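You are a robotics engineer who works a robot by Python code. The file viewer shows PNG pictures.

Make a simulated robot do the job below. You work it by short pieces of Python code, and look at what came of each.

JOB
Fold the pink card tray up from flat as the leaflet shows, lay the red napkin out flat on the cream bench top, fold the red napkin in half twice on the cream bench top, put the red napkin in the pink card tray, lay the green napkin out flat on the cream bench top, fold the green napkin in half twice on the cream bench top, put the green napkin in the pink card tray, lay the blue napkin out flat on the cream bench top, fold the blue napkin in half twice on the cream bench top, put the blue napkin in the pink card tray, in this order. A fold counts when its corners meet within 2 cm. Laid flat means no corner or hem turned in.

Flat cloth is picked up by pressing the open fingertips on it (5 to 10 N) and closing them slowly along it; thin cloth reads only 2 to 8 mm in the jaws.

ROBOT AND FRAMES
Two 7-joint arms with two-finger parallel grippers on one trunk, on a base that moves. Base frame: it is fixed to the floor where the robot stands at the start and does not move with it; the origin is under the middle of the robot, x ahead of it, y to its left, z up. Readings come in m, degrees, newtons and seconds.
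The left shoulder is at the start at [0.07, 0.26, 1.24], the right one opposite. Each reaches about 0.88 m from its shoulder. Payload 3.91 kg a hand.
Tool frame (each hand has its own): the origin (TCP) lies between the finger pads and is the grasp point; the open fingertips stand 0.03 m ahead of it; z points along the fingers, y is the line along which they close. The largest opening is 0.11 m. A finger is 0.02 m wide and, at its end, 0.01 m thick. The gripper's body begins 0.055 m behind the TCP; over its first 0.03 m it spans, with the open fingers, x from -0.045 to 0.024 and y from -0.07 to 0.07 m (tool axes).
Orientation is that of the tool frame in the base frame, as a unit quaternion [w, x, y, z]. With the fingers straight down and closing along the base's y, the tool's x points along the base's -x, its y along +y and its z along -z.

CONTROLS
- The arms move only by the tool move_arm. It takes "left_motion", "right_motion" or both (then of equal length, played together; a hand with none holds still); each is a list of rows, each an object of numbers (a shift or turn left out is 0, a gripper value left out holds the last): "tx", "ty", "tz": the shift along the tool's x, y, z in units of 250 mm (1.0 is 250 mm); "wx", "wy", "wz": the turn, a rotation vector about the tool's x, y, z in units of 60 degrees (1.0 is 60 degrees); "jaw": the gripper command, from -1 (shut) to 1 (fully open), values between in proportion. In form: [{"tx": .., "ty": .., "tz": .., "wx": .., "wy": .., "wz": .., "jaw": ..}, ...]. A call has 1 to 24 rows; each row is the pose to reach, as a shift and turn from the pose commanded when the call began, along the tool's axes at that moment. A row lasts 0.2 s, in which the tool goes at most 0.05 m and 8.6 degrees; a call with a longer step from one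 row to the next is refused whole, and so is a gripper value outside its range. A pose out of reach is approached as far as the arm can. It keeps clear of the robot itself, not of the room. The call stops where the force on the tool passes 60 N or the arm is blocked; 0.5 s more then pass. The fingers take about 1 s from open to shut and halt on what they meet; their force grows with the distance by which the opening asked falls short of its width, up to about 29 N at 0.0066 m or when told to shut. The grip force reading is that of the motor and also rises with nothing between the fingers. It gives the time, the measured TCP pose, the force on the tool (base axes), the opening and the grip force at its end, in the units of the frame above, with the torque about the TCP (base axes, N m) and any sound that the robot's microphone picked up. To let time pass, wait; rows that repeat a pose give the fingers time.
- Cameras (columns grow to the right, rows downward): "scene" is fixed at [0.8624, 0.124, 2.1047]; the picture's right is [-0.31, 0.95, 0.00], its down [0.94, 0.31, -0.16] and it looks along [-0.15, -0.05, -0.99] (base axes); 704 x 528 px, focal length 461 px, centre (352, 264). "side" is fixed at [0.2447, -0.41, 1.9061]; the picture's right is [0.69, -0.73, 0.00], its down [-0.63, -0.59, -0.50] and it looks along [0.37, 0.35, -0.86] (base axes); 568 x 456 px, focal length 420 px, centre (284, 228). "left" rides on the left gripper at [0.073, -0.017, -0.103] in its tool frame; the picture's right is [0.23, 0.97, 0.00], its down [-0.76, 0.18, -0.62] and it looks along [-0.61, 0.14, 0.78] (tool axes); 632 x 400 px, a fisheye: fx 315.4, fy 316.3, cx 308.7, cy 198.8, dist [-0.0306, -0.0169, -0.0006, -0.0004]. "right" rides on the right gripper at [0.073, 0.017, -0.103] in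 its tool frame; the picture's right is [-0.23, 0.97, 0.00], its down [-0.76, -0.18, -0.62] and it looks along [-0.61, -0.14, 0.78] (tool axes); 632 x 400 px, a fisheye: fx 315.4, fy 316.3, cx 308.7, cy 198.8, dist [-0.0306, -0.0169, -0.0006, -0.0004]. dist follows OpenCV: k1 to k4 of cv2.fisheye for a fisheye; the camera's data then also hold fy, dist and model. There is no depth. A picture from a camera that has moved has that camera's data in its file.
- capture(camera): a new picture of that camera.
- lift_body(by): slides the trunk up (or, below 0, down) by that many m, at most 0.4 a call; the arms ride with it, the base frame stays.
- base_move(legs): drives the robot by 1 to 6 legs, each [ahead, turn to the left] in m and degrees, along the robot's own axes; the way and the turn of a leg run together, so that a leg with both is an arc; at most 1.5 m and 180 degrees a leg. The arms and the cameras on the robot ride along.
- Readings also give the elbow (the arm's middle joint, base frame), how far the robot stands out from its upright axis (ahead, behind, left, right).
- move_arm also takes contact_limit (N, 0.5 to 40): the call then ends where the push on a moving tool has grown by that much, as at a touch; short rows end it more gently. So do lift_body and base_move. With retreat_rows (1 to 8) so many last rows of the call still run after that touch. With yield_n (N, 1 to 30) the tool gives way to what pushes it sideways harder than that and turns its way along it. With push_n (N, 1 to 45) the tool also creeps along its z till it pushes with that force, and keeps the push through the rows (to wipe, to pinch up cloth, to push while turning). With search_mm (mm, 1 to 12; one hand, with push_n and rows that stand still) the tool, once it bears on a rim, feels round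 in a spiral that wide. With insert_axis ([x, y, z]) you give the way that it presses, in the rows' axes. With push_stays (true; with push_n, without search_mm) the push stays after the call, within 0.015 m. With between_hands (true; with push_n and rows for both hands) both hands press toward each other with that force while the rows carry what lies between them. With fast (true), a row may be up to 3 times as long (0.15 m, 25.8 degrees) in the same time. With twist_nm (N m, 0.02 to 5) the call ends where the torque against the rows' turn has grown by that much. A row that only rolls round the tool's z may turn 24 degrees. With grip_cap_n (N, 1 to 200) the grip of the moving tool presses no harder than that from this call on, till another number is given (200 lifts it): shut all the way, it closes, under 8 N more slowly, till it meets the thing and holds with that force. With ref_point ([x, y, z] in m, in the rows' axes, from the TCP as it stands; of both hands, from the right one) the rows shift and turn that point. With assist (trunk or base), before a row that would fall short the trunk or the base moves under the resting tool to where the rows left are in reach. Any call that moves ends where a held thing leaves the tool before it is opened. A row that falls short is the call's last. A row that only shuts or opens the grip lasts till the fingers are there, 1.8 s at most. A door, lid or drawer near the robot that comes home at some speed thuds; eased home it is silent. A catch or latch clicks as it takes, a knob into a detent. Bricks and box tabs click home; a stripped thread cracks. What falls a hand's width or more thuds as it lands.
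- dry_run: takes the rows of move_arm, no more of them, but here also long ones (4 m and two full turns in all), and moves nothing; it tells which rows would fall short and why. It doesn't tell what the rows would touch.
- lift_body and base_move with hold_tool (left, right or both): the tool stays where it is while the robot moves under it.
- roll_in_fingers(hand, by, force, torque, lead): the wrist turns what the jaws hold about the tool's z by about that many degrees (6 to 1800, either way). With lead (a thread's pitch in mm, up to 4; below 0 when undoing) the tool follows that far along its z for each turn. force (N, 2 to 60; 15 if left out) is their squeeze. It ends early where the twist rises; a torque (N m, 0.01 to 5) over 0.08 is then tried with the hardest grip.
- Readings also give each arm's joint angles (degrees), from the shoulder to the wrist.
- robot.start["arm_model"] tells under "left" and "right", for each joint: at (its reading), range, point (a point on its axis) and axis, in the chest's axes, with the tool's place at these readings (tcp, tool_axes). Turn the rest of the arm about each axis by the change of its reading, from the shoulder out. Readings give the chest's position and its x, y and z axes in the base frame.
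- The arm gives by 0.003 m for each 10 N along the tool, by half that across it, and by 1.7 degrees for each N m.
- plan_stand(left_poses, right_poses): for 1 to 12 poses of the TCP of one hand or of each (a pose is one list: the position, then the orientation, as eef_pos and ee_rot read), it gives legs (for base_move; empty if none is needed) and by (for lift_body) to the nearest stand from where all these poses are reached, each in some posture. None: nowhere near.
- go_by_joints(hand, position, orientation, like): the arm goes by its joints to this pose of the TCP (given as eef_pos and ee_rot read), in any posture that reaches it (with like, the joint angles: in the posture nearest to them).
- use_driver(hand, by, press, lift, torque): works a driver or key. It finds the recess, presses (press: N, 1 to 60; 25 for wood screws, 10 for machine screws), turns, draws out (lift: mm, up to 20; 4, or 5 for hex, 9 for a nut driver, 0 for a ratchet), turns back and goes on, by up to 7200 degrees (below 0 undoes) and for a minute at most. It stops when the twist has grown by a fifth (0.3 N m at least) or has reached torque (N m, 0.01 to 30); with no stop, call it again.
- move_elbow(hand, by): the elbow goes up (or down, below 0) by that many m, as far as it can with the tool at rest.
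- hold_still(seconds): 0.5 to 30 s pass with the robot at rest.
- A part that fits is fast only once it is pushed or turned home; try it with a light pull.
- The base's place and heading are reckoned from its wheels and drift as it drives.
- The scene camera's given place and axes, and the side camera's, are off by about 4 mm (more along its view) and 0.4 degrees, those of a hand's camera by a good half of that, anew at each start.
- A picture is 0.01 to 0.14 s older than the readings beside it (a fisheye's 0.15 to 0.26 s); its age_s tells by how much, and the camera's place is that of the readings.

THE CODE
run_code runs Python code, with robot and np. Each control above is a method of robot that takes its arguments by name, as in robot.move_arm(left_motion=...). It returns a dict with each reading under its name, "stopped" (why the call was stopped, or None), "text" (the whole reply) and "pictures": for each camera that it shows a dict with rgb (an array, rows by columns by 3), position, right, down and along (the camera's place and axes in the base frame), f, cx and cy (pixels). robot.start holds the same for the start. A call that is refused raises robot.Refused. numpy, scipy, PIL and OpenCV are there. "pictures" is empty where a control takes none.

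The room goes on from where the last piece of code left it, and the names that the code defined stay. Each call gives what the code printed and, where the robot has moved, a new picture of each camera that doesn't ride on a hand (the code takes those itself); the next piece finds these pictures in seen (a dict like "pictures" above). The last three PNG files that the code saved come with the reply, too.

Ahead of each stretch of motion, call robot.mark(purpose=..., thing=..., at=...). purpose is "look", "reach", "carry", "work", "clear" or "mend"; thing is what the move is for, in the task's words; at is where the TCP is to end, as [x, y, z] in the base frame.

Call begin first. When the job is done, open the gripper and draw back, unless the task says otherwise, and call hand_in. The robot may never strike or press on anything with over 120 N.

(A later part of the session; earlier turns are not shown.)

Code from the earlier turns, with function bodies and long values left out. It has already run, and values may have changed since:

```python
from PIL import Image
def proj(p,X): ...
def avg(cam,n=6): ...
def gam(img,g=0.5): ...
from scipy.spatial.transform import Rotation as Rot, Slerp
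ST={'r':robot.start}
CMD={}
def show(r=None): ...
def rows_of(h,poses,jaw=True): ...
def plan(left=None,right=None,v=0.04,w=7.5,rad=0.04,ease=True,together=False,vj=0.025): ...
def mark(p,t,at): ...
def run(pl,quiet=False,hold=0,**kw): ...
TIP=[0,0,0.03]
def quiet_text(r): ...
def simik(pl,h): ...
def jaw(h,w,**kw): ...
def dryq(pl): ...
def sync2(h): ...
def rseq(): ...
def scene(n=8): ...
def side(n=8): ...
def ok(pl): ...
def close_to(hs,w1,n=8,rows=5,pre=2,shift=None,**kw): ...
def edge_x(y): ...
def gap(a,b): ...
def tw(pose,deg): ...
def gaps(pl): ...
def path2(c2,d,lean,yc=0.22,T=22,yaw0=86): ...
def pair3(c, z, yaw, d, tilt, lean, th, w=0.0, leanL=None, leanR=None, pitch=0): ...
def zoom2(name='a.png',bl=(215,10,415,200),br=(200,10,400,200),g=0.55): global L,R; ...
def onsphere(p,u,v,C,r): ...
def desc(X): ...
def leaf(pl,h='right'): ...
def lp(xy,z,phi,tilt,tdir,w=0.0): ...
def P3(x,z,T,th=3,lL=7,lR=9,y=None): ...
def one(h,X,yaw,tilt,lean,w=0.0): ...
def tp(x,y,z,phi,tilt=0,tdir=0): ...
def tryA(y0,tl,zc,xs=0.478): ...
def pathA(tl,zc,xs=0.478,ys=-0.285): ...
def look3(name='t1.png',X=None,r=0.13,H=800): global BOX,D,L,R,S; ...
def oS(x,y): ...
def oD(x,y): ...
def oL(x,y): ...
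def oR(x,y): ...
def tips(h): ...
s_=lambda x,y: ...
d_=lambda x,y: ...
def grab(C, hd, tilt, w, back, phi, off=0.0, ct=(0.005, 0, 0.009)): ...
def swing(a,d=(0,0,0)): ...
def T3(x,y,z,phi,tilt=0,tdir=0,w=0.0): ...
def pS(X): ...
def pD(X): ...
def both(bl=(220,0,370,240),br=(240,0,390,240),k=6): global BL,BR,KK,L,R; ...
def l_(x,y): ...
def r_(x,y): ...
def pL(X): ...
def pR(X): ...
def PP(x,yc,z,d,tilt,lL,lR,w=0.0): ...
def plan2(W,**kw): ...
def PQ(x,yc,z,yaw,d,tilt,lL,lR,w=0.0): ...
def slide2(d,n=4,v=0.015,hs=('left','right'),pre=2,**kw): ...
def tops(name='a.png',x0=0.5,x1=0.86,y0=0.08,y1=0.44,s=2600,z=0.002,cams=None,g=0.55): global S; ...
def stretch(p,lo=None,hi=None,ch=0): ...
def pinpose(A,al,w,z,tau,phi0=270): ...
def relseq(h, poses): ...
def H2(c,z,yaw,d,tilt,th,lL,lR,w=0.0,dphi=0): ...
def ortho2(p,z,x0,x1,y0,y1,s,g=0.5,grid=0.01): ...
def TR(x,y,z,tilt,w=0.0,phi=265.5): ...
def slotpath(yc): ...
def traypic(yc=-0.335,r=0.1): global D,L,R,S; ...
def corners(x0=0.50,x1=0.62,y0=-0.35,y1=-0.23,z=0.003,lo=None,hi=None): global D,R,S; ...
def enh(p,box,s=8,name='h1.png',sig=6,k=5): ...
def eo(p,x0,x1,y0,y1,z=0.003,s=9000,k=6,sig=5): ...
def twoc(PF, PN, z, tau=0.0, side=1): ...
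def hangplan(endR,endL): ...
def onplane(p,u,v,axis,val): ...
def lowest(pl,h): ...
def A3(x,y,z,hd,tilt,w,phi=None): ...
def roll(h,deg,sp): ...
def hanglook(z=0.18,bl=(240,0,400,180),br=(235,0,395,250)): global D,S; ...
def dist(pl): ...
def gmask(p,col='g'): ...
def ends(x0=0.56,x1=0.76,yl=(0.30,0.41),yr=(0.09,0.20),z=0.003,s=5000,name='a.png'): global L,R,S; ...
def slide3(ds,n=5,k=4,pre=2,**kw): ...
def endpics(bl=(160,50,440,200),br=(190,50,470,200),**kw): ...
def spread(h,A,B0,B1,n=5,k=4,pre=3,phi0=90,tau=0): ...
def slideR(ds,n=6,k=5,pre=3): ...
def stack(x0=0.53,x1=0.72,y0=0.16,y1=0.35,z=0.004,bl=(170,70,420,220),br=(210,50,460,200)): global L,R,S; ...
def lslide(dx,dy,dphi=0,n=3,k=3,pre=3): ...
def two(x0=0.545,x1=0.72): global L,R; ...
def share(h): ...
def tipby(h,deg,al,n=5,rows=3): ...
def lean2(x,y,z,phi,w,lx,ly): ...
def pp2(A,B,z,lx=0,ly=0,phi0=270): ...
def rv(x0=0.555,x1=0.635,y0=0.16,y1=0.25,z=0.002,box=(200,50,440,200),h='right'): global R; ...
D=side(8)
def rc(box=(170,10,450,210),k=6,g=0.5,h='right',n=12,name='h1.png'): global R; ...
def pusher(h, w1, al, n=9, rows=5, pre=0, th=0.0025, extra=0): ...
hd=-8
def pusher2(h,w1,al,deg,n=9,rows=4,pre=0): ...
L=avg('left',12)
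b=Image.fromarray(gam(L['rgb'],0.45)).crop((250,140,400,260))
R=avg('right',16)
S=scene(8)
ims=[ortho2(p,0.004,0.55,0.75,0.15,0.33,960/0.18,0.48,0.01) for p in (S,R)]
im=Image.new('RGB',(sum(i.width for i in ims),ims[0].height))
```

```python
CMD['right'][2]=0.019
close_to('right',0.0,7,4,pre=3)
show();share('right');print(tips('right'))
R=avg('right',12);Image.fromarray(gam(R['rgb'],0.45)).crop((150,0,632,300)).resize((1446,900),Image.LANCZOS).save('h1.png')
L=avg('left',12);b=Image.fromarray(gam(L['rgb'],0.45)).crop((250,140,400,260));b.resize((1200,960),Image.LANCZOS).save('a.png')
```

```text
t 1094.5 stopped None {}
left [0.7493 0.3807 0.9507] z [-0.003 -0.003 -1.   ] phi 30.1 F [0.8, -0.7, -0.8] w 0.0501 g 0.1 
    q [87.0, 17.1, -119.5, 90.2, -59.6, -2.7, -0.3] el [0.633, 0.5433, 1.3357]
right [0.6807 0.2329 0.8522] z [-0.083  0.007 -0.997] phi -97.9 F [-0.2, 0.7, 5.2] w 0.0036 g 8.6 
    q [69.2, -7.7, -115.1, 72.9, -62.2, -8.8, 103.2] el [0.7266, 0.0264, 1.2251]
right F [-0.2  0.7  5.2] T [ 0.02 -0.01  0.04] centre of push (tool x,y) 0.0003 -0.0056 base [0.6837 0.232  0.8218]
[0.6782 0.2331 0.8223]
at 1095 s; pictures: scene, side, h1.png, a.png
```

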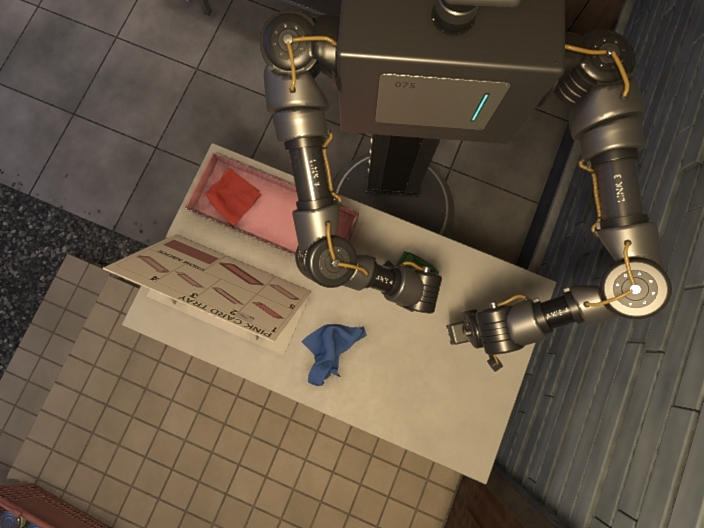

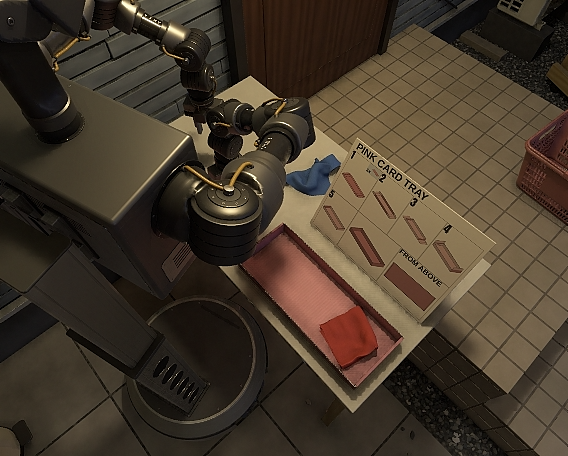

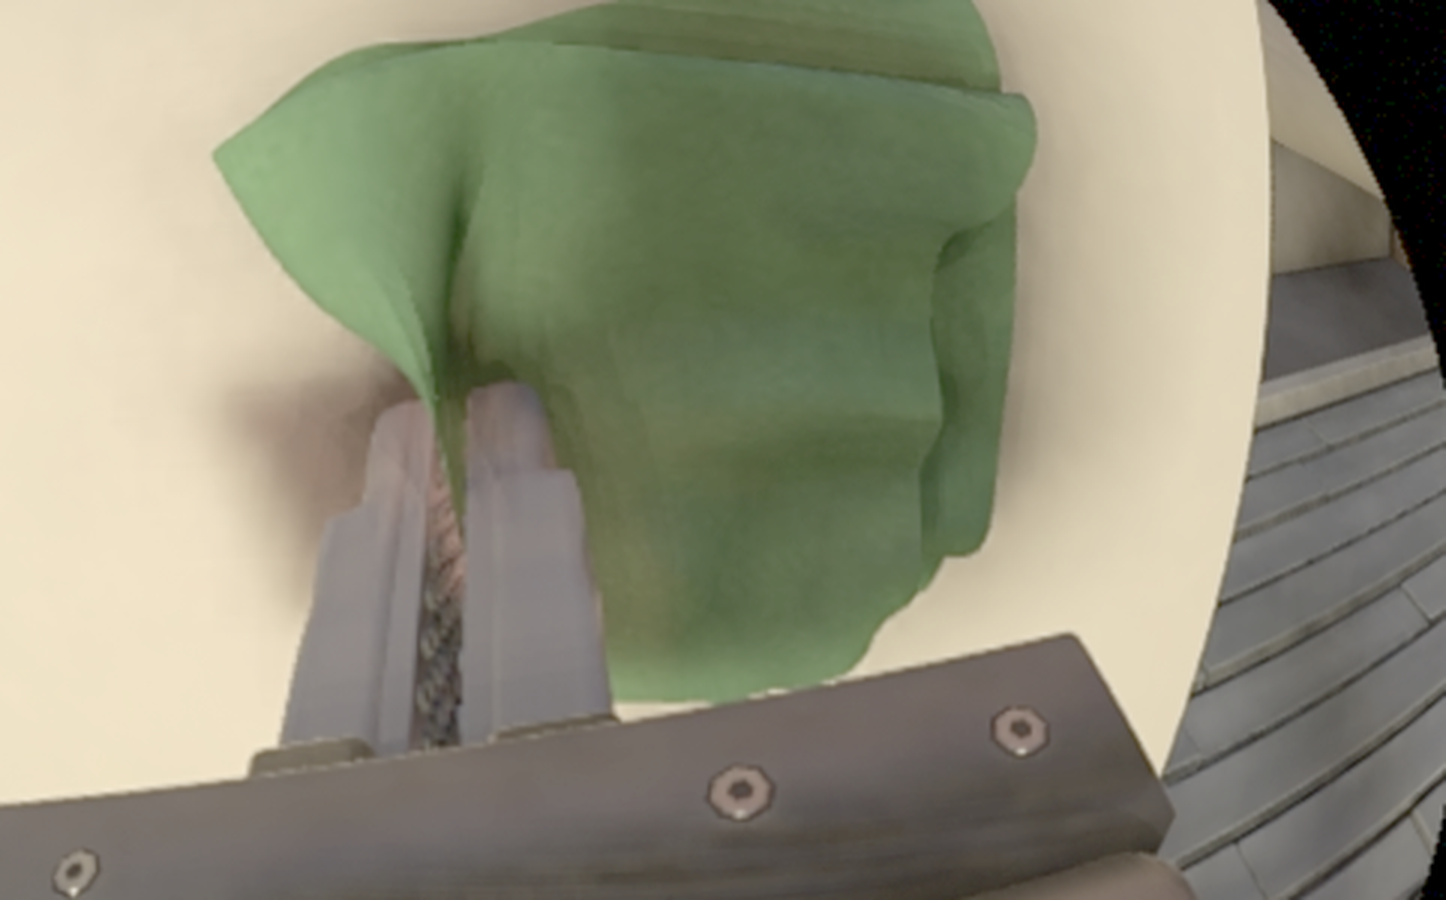

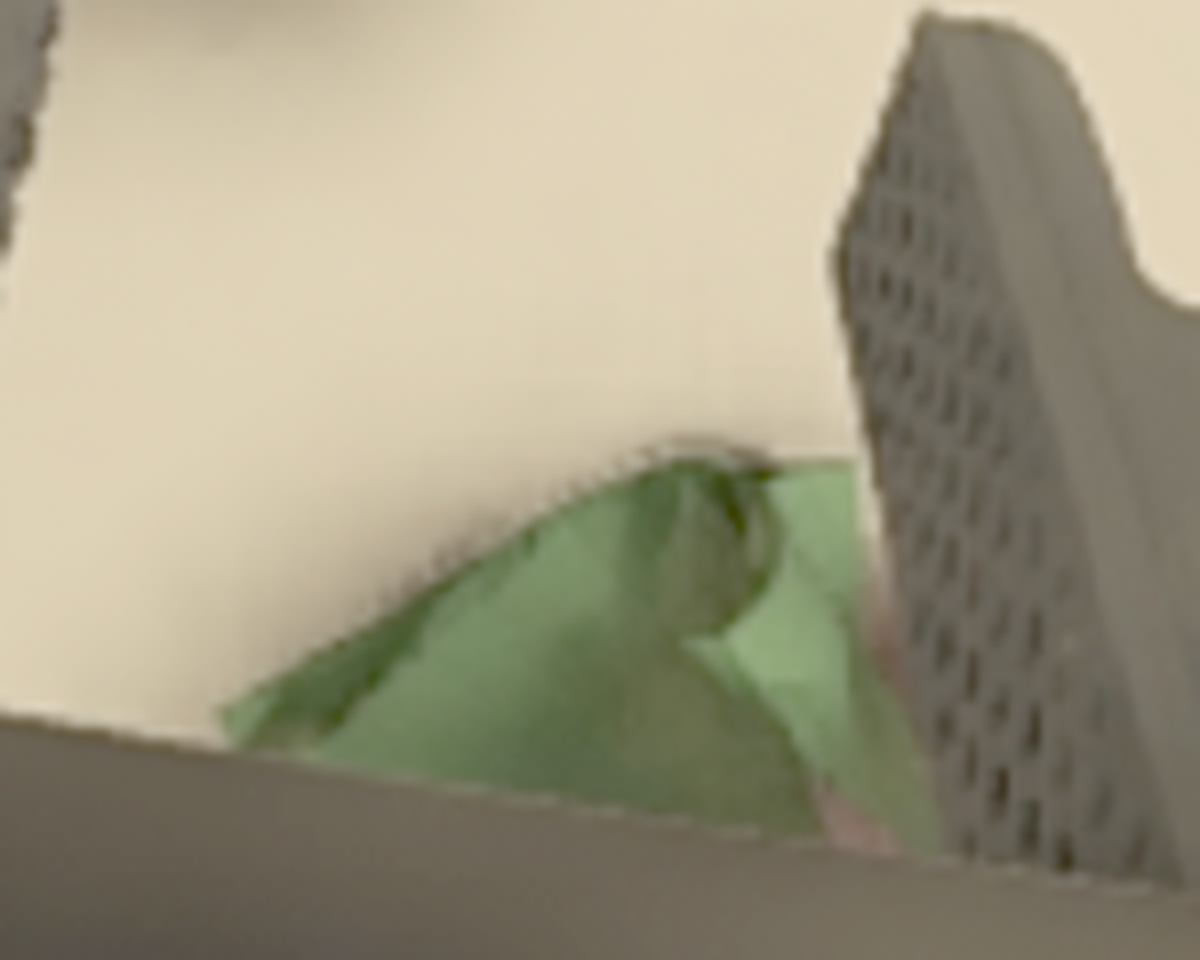

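```python
jaw('right',0,grip_cap_n=25);show()
mark('carry','green napkin',[0.66,0.233,0.895])
pl=plan(right=[T3(0.675,0.233,0.015,262,-6,-8,0),T3(0.662,0.234,0.045,262,-8,-8,0)],v=0.015)
run(pl,grip_cap_n=200)
R=avg('right',12);Image.fromarray(gam(R['rgb'],0.45)).crop((150,0,632,300)).resize((1446,900),Image.LANCZOS).save('h1.png')
L=avg('left',12);b=Image.fromarray(gam(L['rgb'],0.45)).crop((250,140,400,260));b.resize((1200,960),Image.LANCZOS).save('a.png')
```

```text
t 1095.1 stopped None {}
left [0.7495 0.3807 0.9507] z [-0.003 -0.003 -1.   ] phi 30.1 F [-0.2, -1.3, 0.1] w 0.0501 g 0.1 
    q [87.0, 17.1, -119.5, 90.2, -59.6, -2.7, -0.3] el [0.6314, 0.5436, 1.3358]
right [0.6802 0.2331 0.851 ] z [-0.084  0.009 -0.996] phi -97.9 F [0.2, 0.8, 5.1] w 0.0031 g 29.3 
    q [69.2, -7.6, -115.0, 73.0, -62.1, -8.8, 103.1] el [0.7264, 0.0233, 1.2244]
t 1096.4 stopped None {}
left [0.7498 0.3808 0.9506] z [-0.003 -0.003 -1.   ] phi 30.1 F [0.0, 0.0, 0.0] w 0.0501 g 0.0 
    q [87.1, 17.1, -119.5, 90.2, -59.6, -2.7, -0.3] el [0.6314, 0.5436, 1.3358]
right [0.6649 0.2327 0.8925] z [-0.127  0.012 -0.992] phi -97.9 F [0.6, 0.2, 0.7] w 0.0031 g 28.5 
    q [72.2, -5.8, -110.6, 80.8, -66.6, -7.4, 108.0] el [0.74, 0.0161, 1.2458]
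at 1096 s; pictures: scene, side, h1.png, a.png
```

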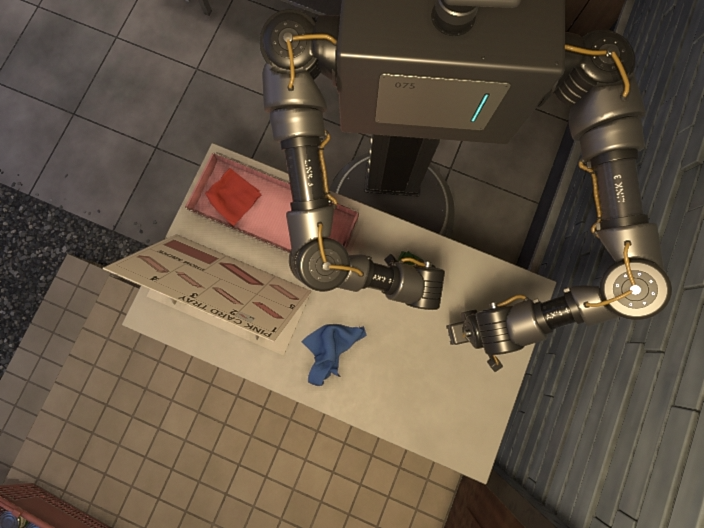

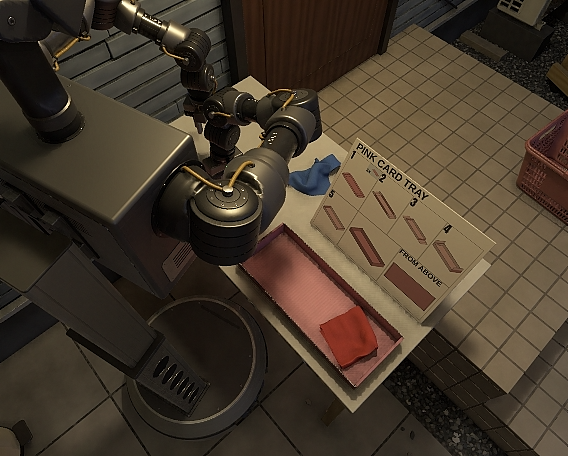

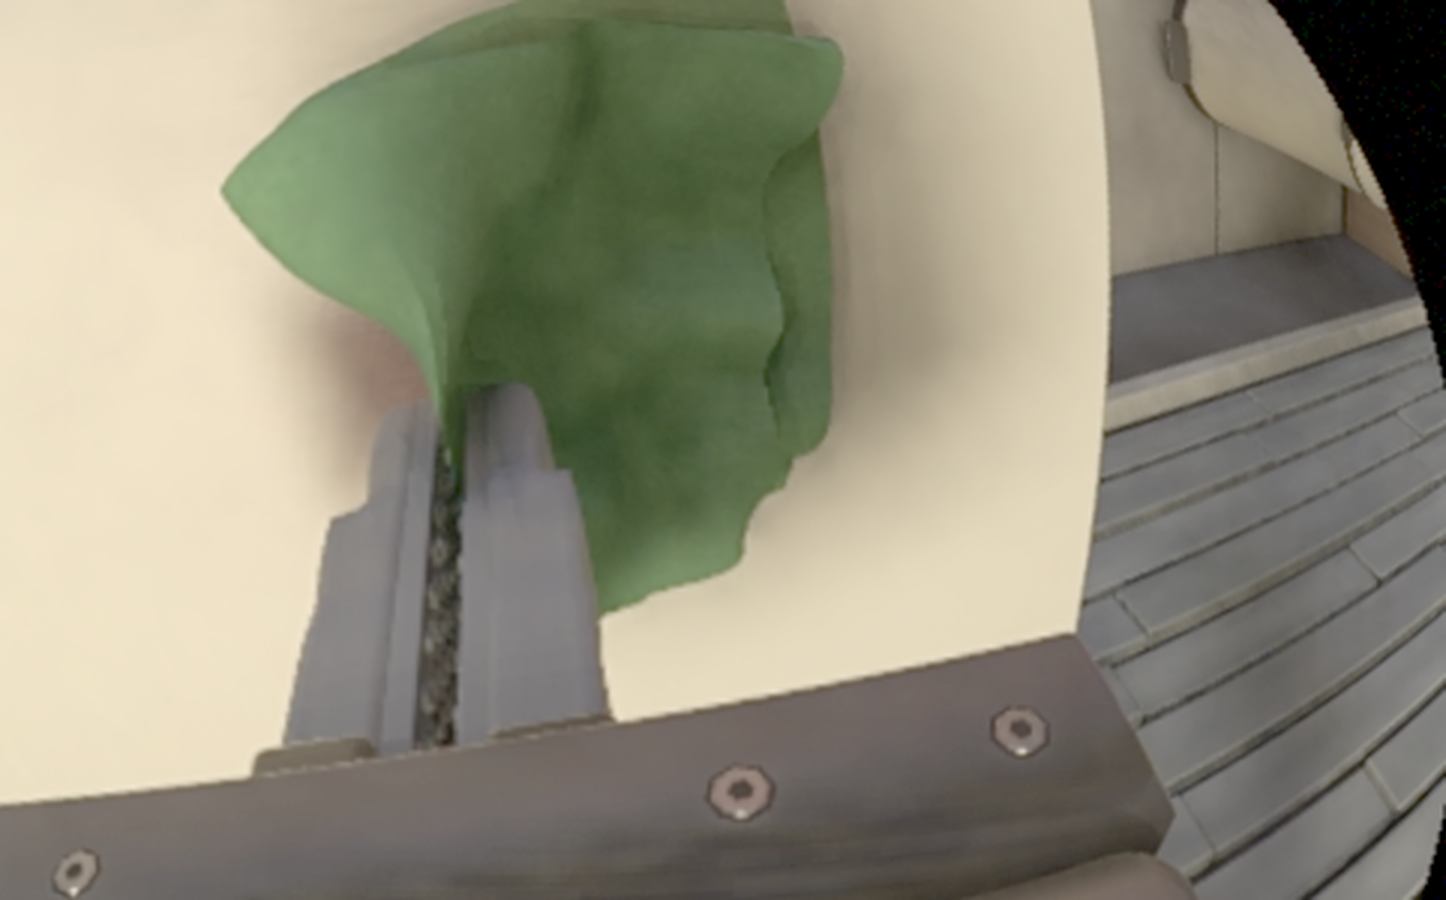

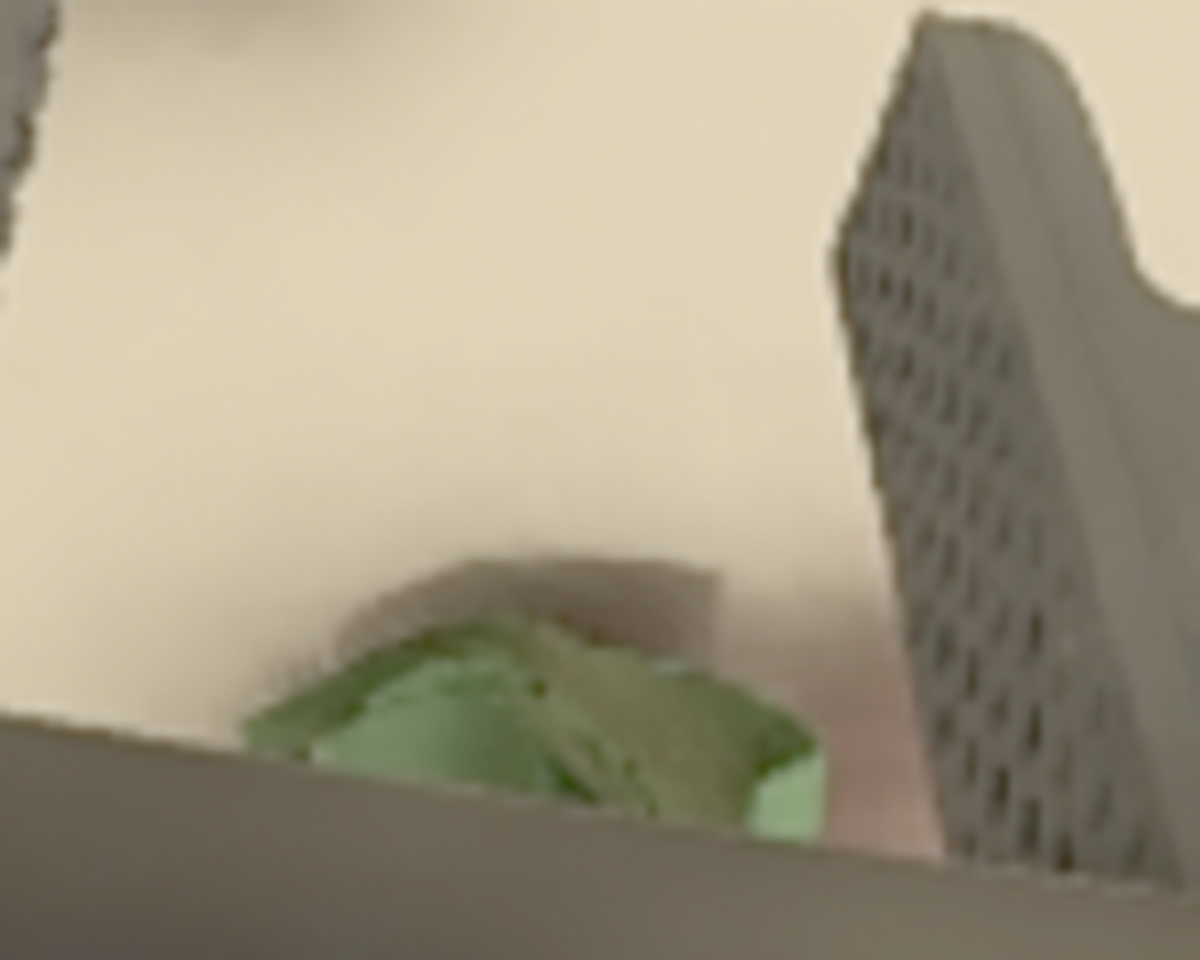

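```python
mark('carry','green napkin',[0.63,0.2,1.0])
pl=plan(right=[TR(0.648,0.232,0.085,-9,phi=263),TR(0.635,0.225,0.135,-10)],v=0.02)
run(pl)
R=avg('right',12);Image.fromarray(gam(R['rgb'],0.45)).crop((150,0,632,300)).resize((1446,900),Image.LANCZOS).save('h1.png')
L=avg('left',12);b=Image.fromarray(gam(L['rgb'],0.45));b.resize((1264,800),Image.LANCZOS).save('a.png')
```

```text
t 1098.2 stopped None {}
left [0.7498 0.3807 0.9504] z [-0.003 -0.003 -1.   ] phi 30.1 F [-0.2, 0.3, -0.3] w 0.0501 g 0.1 
    q [86.9, 17.0, -119.6, 90.1, -59.5, -2.8, -0.4] el [0.6322, 0.5452, 1.3341]
right [0.6379 0.2242 0.9836] z [-0.167  0.008 -0.986] phi -94.6 F [0.1, 0.8, -0.5] w 0.0031 g 29.2 
    q [82.3, -4.1, -106.9, 97.4, -70.4, -1.2, 119.1] el [0.7616, 0.0122, 1.3099]
at 1099 s; pictures: scene, side, h1.png, a.png
```

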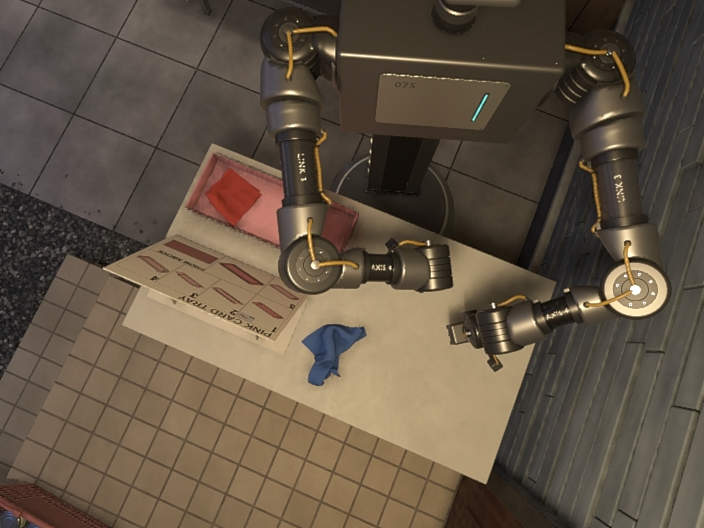

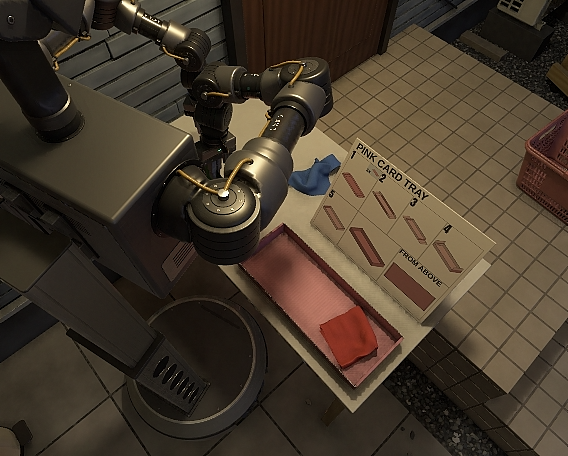

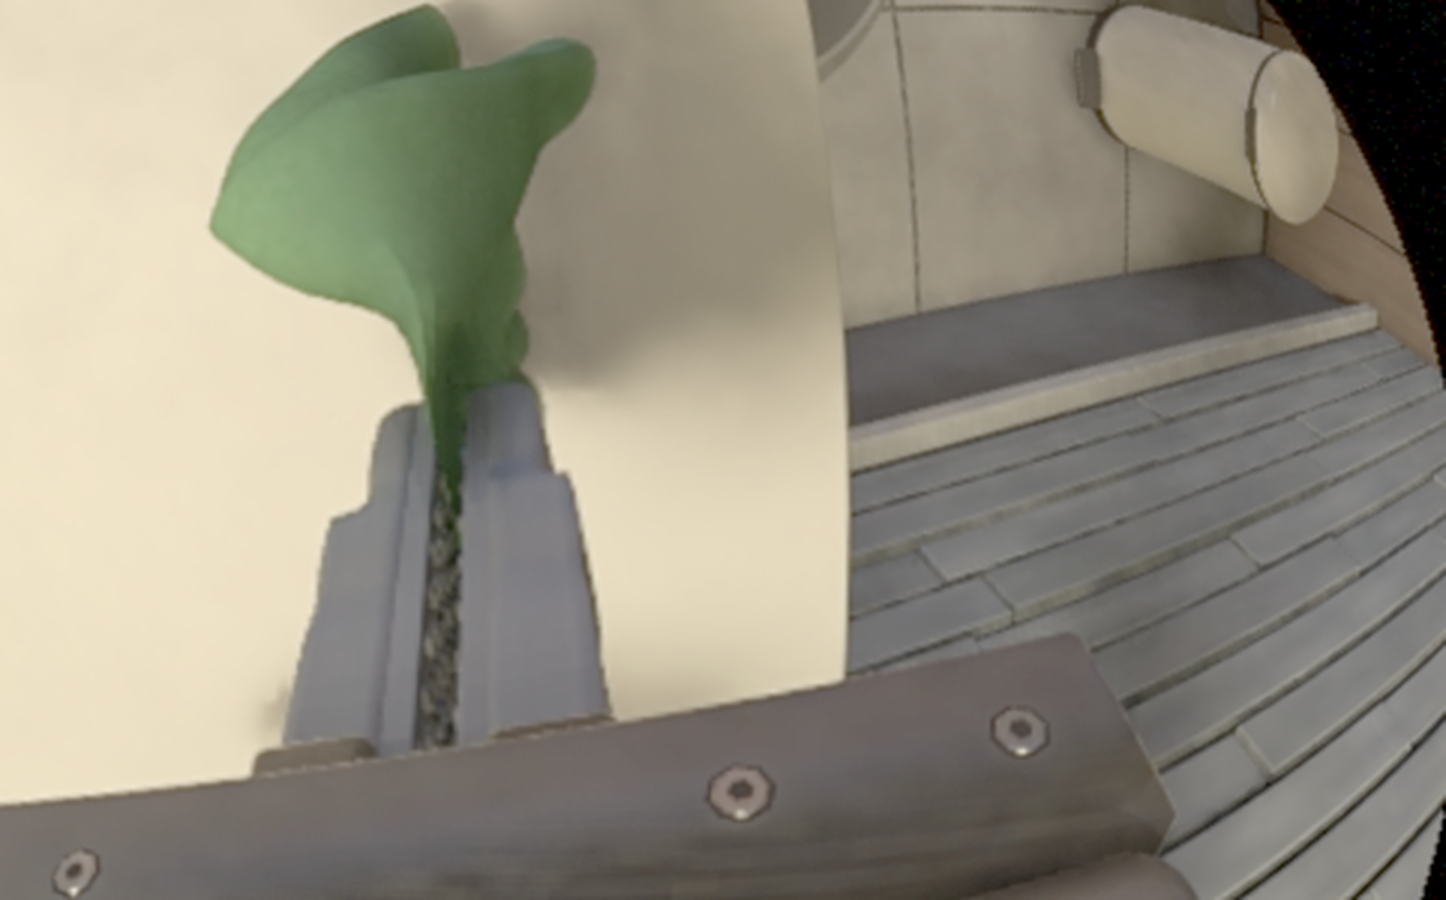

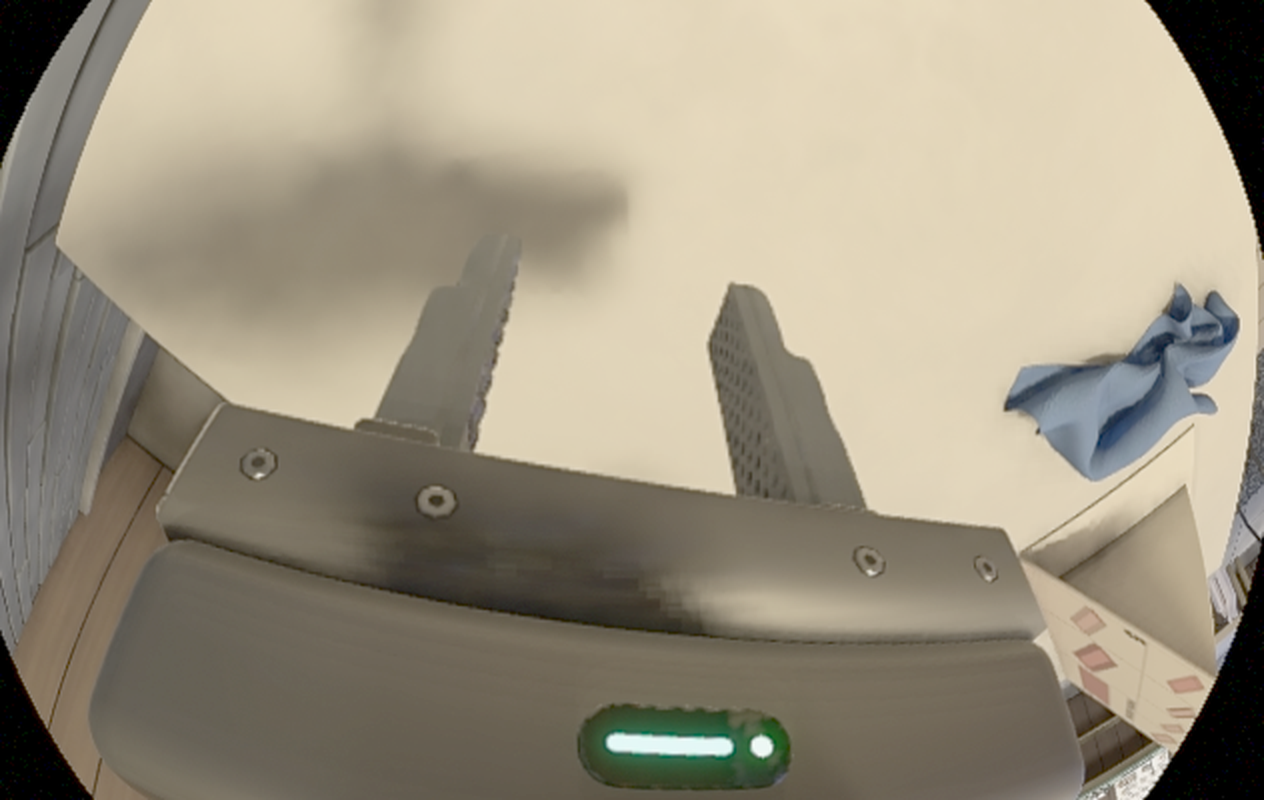

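```python
import linecache
P=slotpath(-0.176)
for xm,ym,t1 in ((0.60,0.02,-18),(0.58,0.02,-24),(0.56,0.05,-26),(0.62,-0.02,-18)):
    Wc=[TR(xm,ym,0.168,t1),TR(0.52,-0.13,0.168,-36),P(-0.05,0.162,-40)]
    pl=plan(right=Wc,v=0.035,w=6)
    print(xm,len(pl['right']),dryq(pl)[:260],leaf(pl),simik(pl,'right')[1])
```

```text
0.6 15 every row is in reach 0.237 [  72.   61. -117.  144.  -66.    1.   94.]
0.58 15 every row is in reach 0.249 [  71.   61. -116.  144.  -66.    1.   94.]
0.56 15 every row is in reach 0.241 [  71.   62. -116.  144.  -66.    1.   94.]
0.62 15 every row is in reach 0.213 [  72.   61. -118.  144.  -65.    0.   94.]
at 1099 s; pictures: scene, side
```

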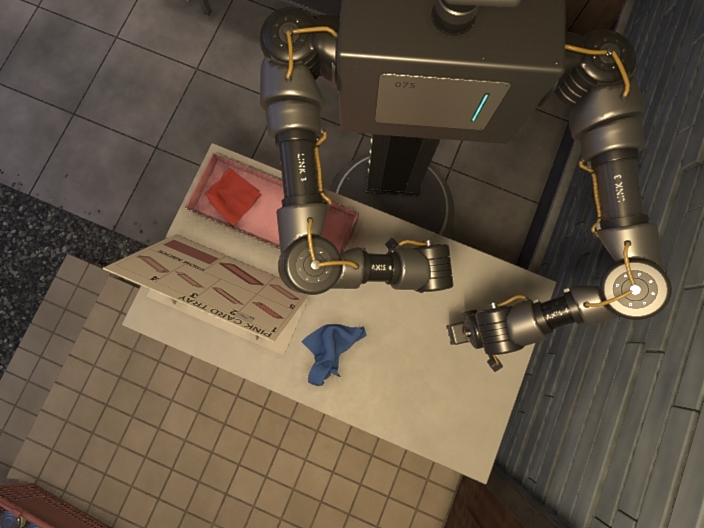

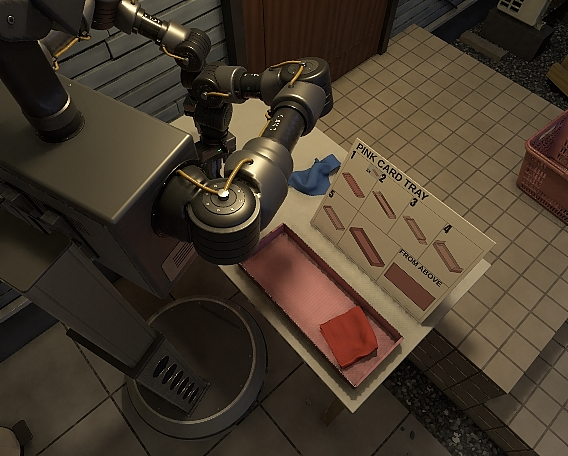

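```python
Wc=[TR(0.60,0.10,0.18,-18),TR(0.53,-0.10,0.182,-34),P(-0.046,0.178,-40)]
pl=plan(right=Wc,v=0.033,w=6)
if ok(pl) and leaf(pl)>0.1:
    mark('carry','green napkin',P(0.125,0.01,0)[0]);run(pl)
def hangpic():
    global L,R,S,D
    R=avg('right',8);S=scene(8);D=side(8);t=tips('right')+[0,0,-0.05]
    ims=[]
    for p,r_,g in ((S,35,0.55),(D,45,0.45)):
        u,v=proj(p,t);ims.append(Image.fromarray(gam(p['rgb'],g)).crop((int(u-r_),int(v-r_),int(u+r_),int(v+r_))).resize((900,900),Image.BICUBIC))
    im=Image.new('RGB',(1800,900));im.paste(ims[0],(0,0));im.paste(ims[1],(900,0));im.save('t1.png')
    Image.fromarray(gam(R['rgb'],0.5)).crop((130,0,470,260)).resize((1360,1040),Image.LANCZOS).save('h1.png')
hangpic()
```

```text
NOT OK right hand would fall short: row 14, 15 (row 14: joint 3, 4 at its end (1 is at the shoulder); short by 0.023 m and 1.0 degrees; the last pose is in reach with the trunk moved by 0.05 m; with assist the robot looks for a place from which the rows are in reach) 0
at 1099 s; pictures: scene, side, t1.png, h1.png
```

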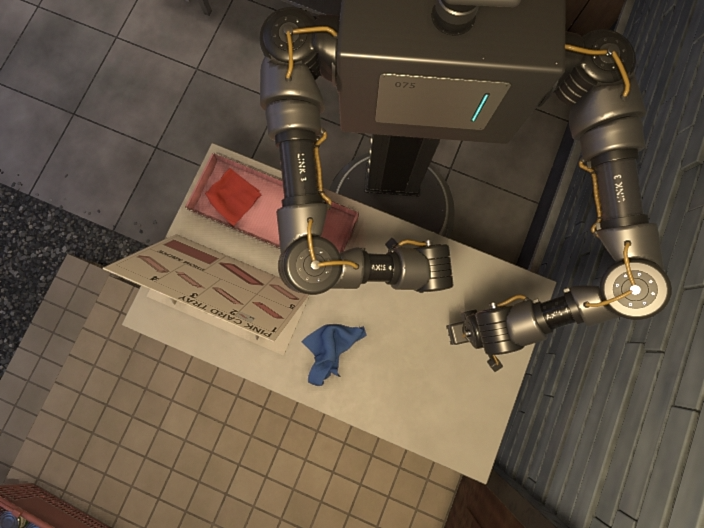

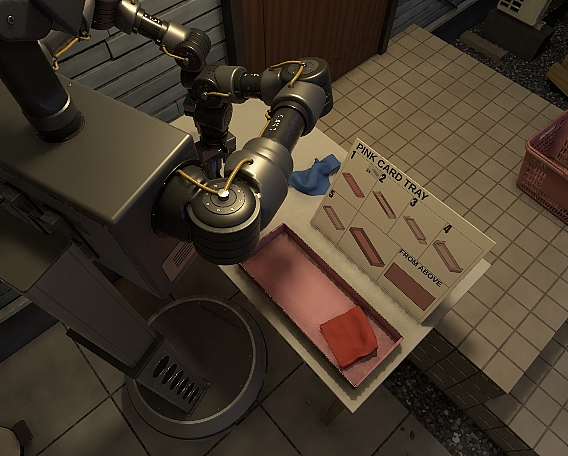

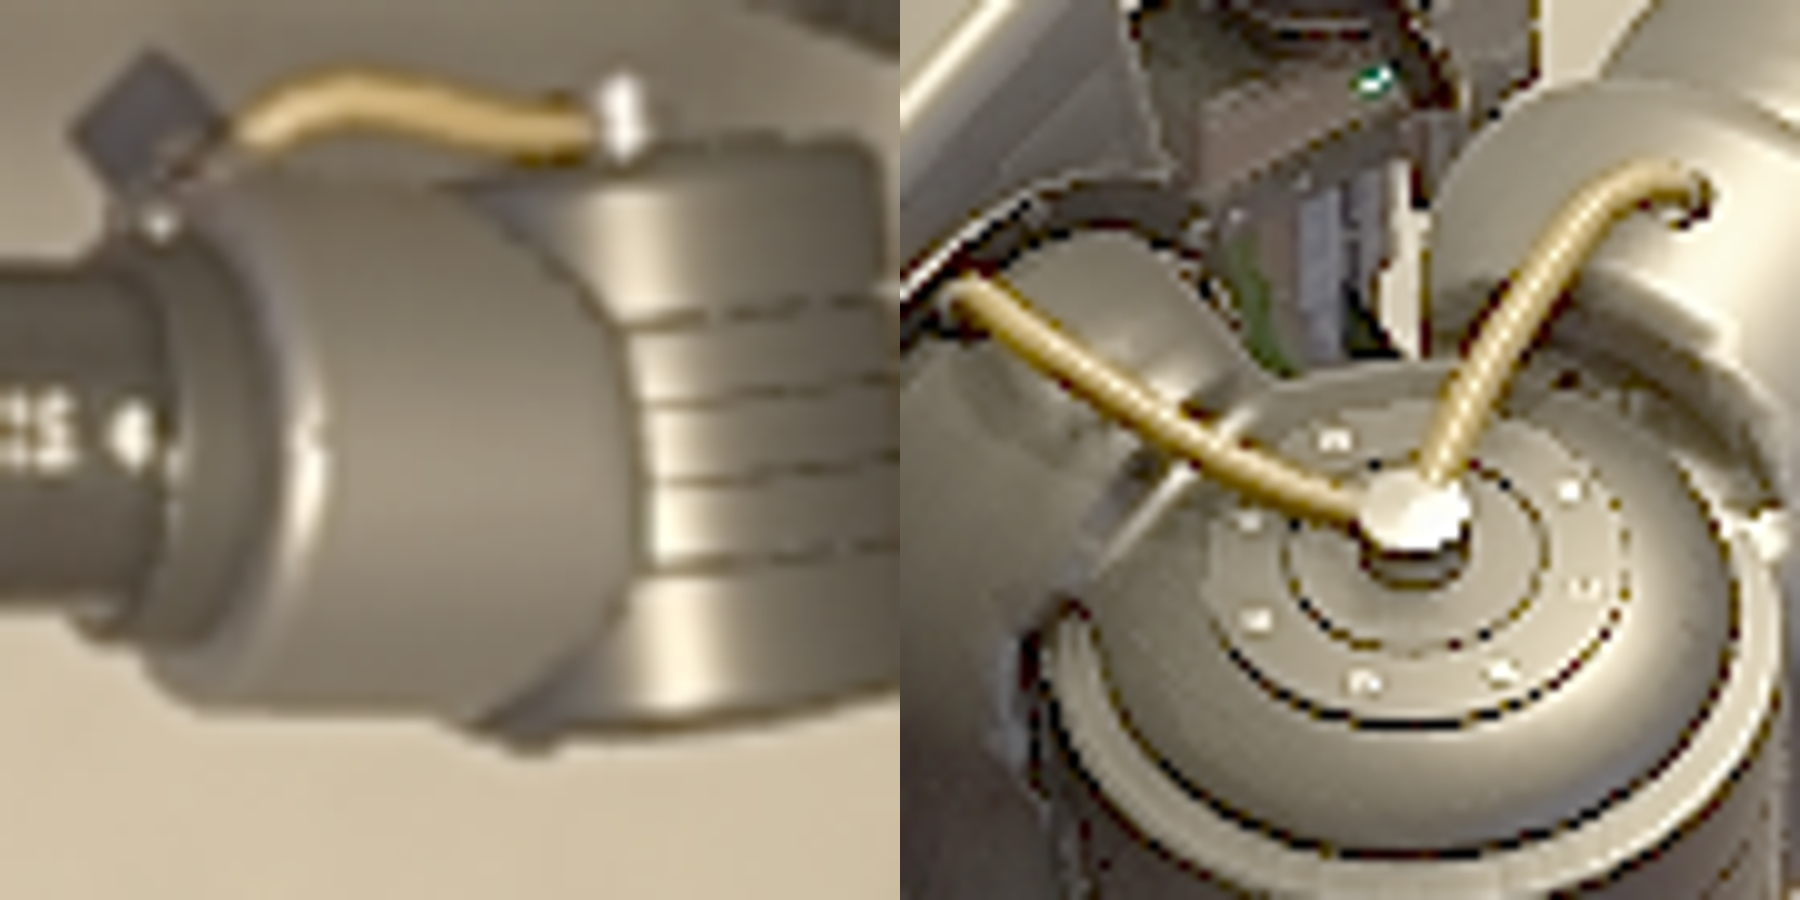

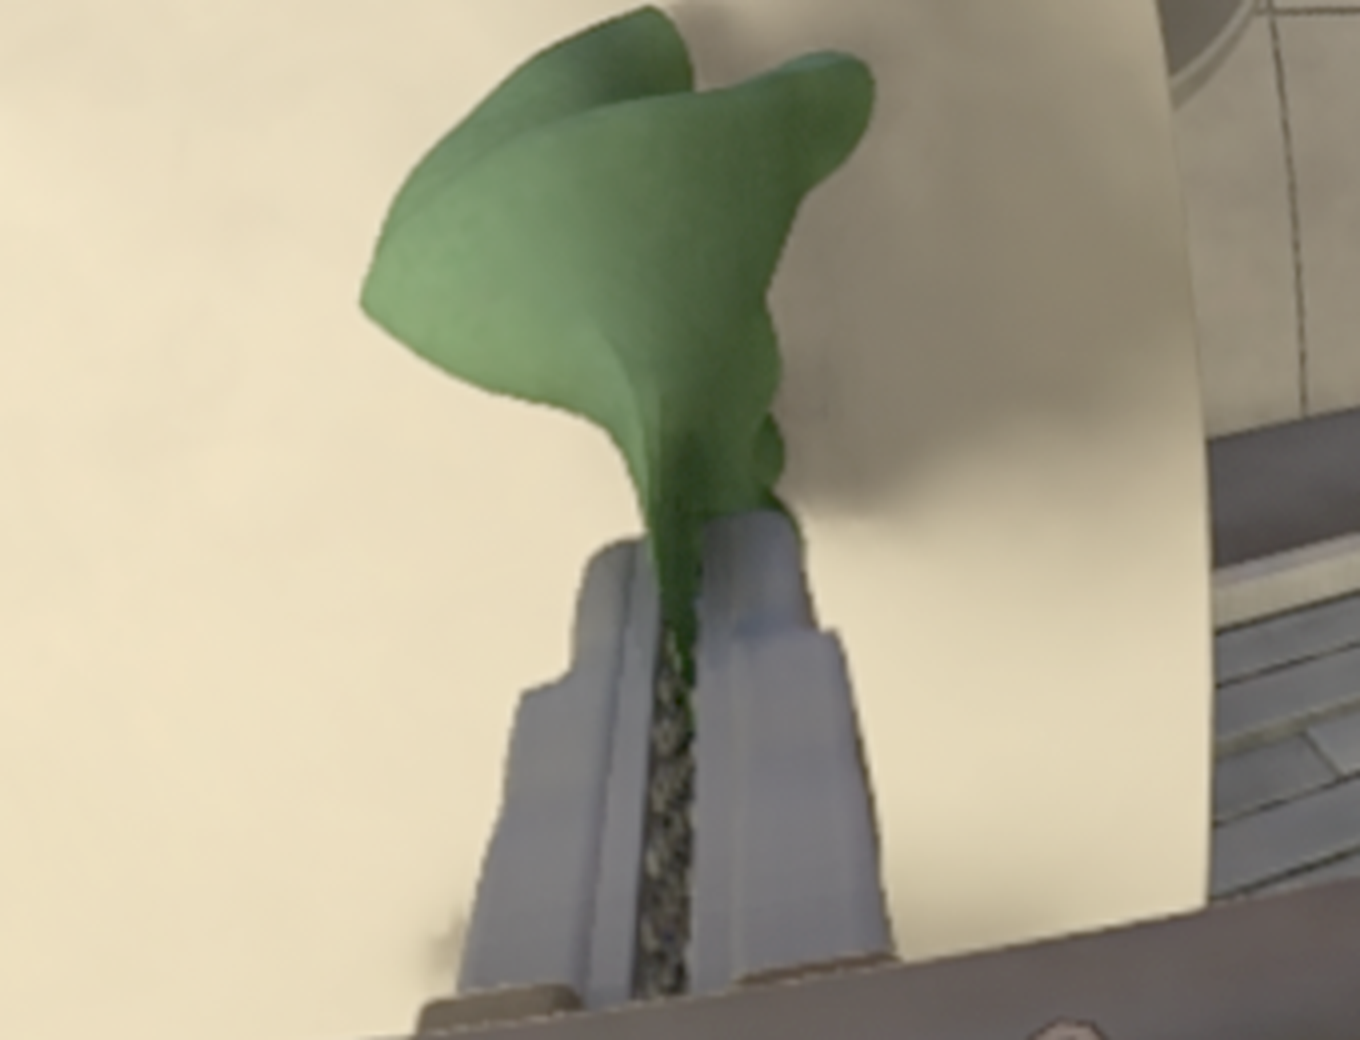

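```python
for Wc in ([TR(0.60,0.10,0.18,-20),TR(0.53,-0.10,0.178,-38),P(-0.046,0.168,-46)],
           [TR(0.60,0.10,0.18,-20),TR(0.53,-0.10,0.175,-38),P(-0.048,0.162,-42)],
           [TR(0.54,0.16,0.145,-28),TR(0.47,0.06,0.145,-42),P(-0.05,0.14,-42)]):
    pl=plan(right=Wc,v=0.033,w=6)
    print(len(pl['right']),dryq(pl)[:260],leaf(pl),simik(pl,'right')[1])
print([l for l in ST['r']['text'].split('\n') if l.startswith(('stands','chest','trunk','robot'))])
```

```text
15 every row is in reach 0.249 [  71.   62. -115.  139.  -67.    9.   90.]
16 every row is in reach 0.247 [  71.   62. -115.  142.  -67.    4.   92.]
16 every row is in reach 0.195 [  67.   61. -115.  138.  -66.    1.   89.]
['trunk travel left (down, up): [-0.88, 0.06]', 'robot x, y, heading: [0.288, 0.1048, 13.4]', 'stands out: [0.609, 0.284, 0.423, 0.323]', 'chest position: [0.2855, 0.1065, 1.3719]', 'chest axes: [[0.9725, 0.2328, -0.0002], [-0.2328, 0.9725, -0.0001], [0.0002, 0.0002, 1.0]]']
at 1099 s; pictures: scene, side
```

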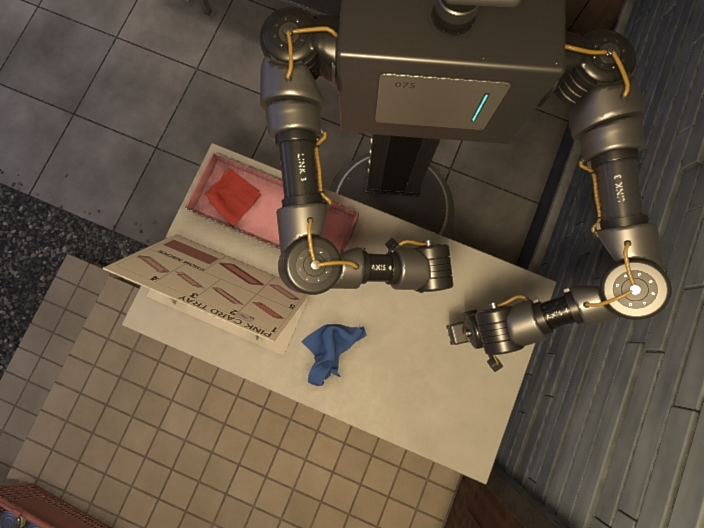

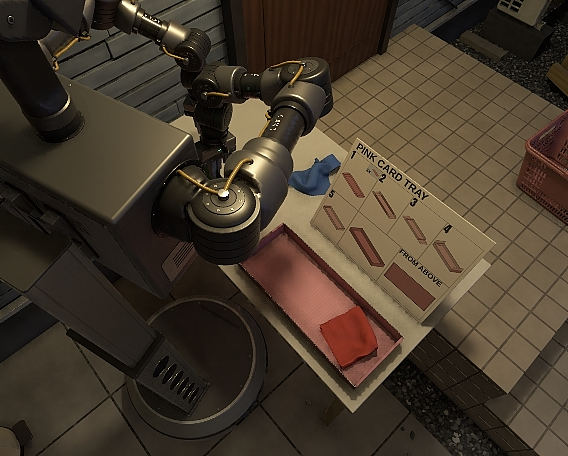

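```python
Wc=[TR(0.60,0.10,0.182,-20),TR(0.53,-0.10,0.18,-38),P(-0.04,0.172,-46)]
pl=plan(right=Wc,v=0.031,w=6)
if ok(pl) and leaf(pl)>0.1:
    mark('carry','green napkin',P(0.125,0.01,0)[0]);run(pl)
    hangpic()
```

```text
t 1102.3 stopped None {}
left [0.7498 0.3806 0.9506] z [-0.003 -0.003 -1.   ] phi 30.1 F [0.3, -0.5, -0.2] w 0.0501 g 0.0 
    q [87.1, 17.1, -119.5, 90.3, -59.6, -2.7, -0.3] el [0.6305, 0.5436, 1.337]
right [ 0.4835 -0.1685  1.0112] z [-0.717  0.055 -0.695] phi -94.6 F [-0.2, -0.3, 0.0] w 0.0031 g 28.9 
    q [72.7, 61.9, -115.0, 139.4, -67.7, 10.5, 90.3] el [0.6725, -0.397, 1.2964]
at 1103 s; pictures: scene, side, t1.png, h1.png
```

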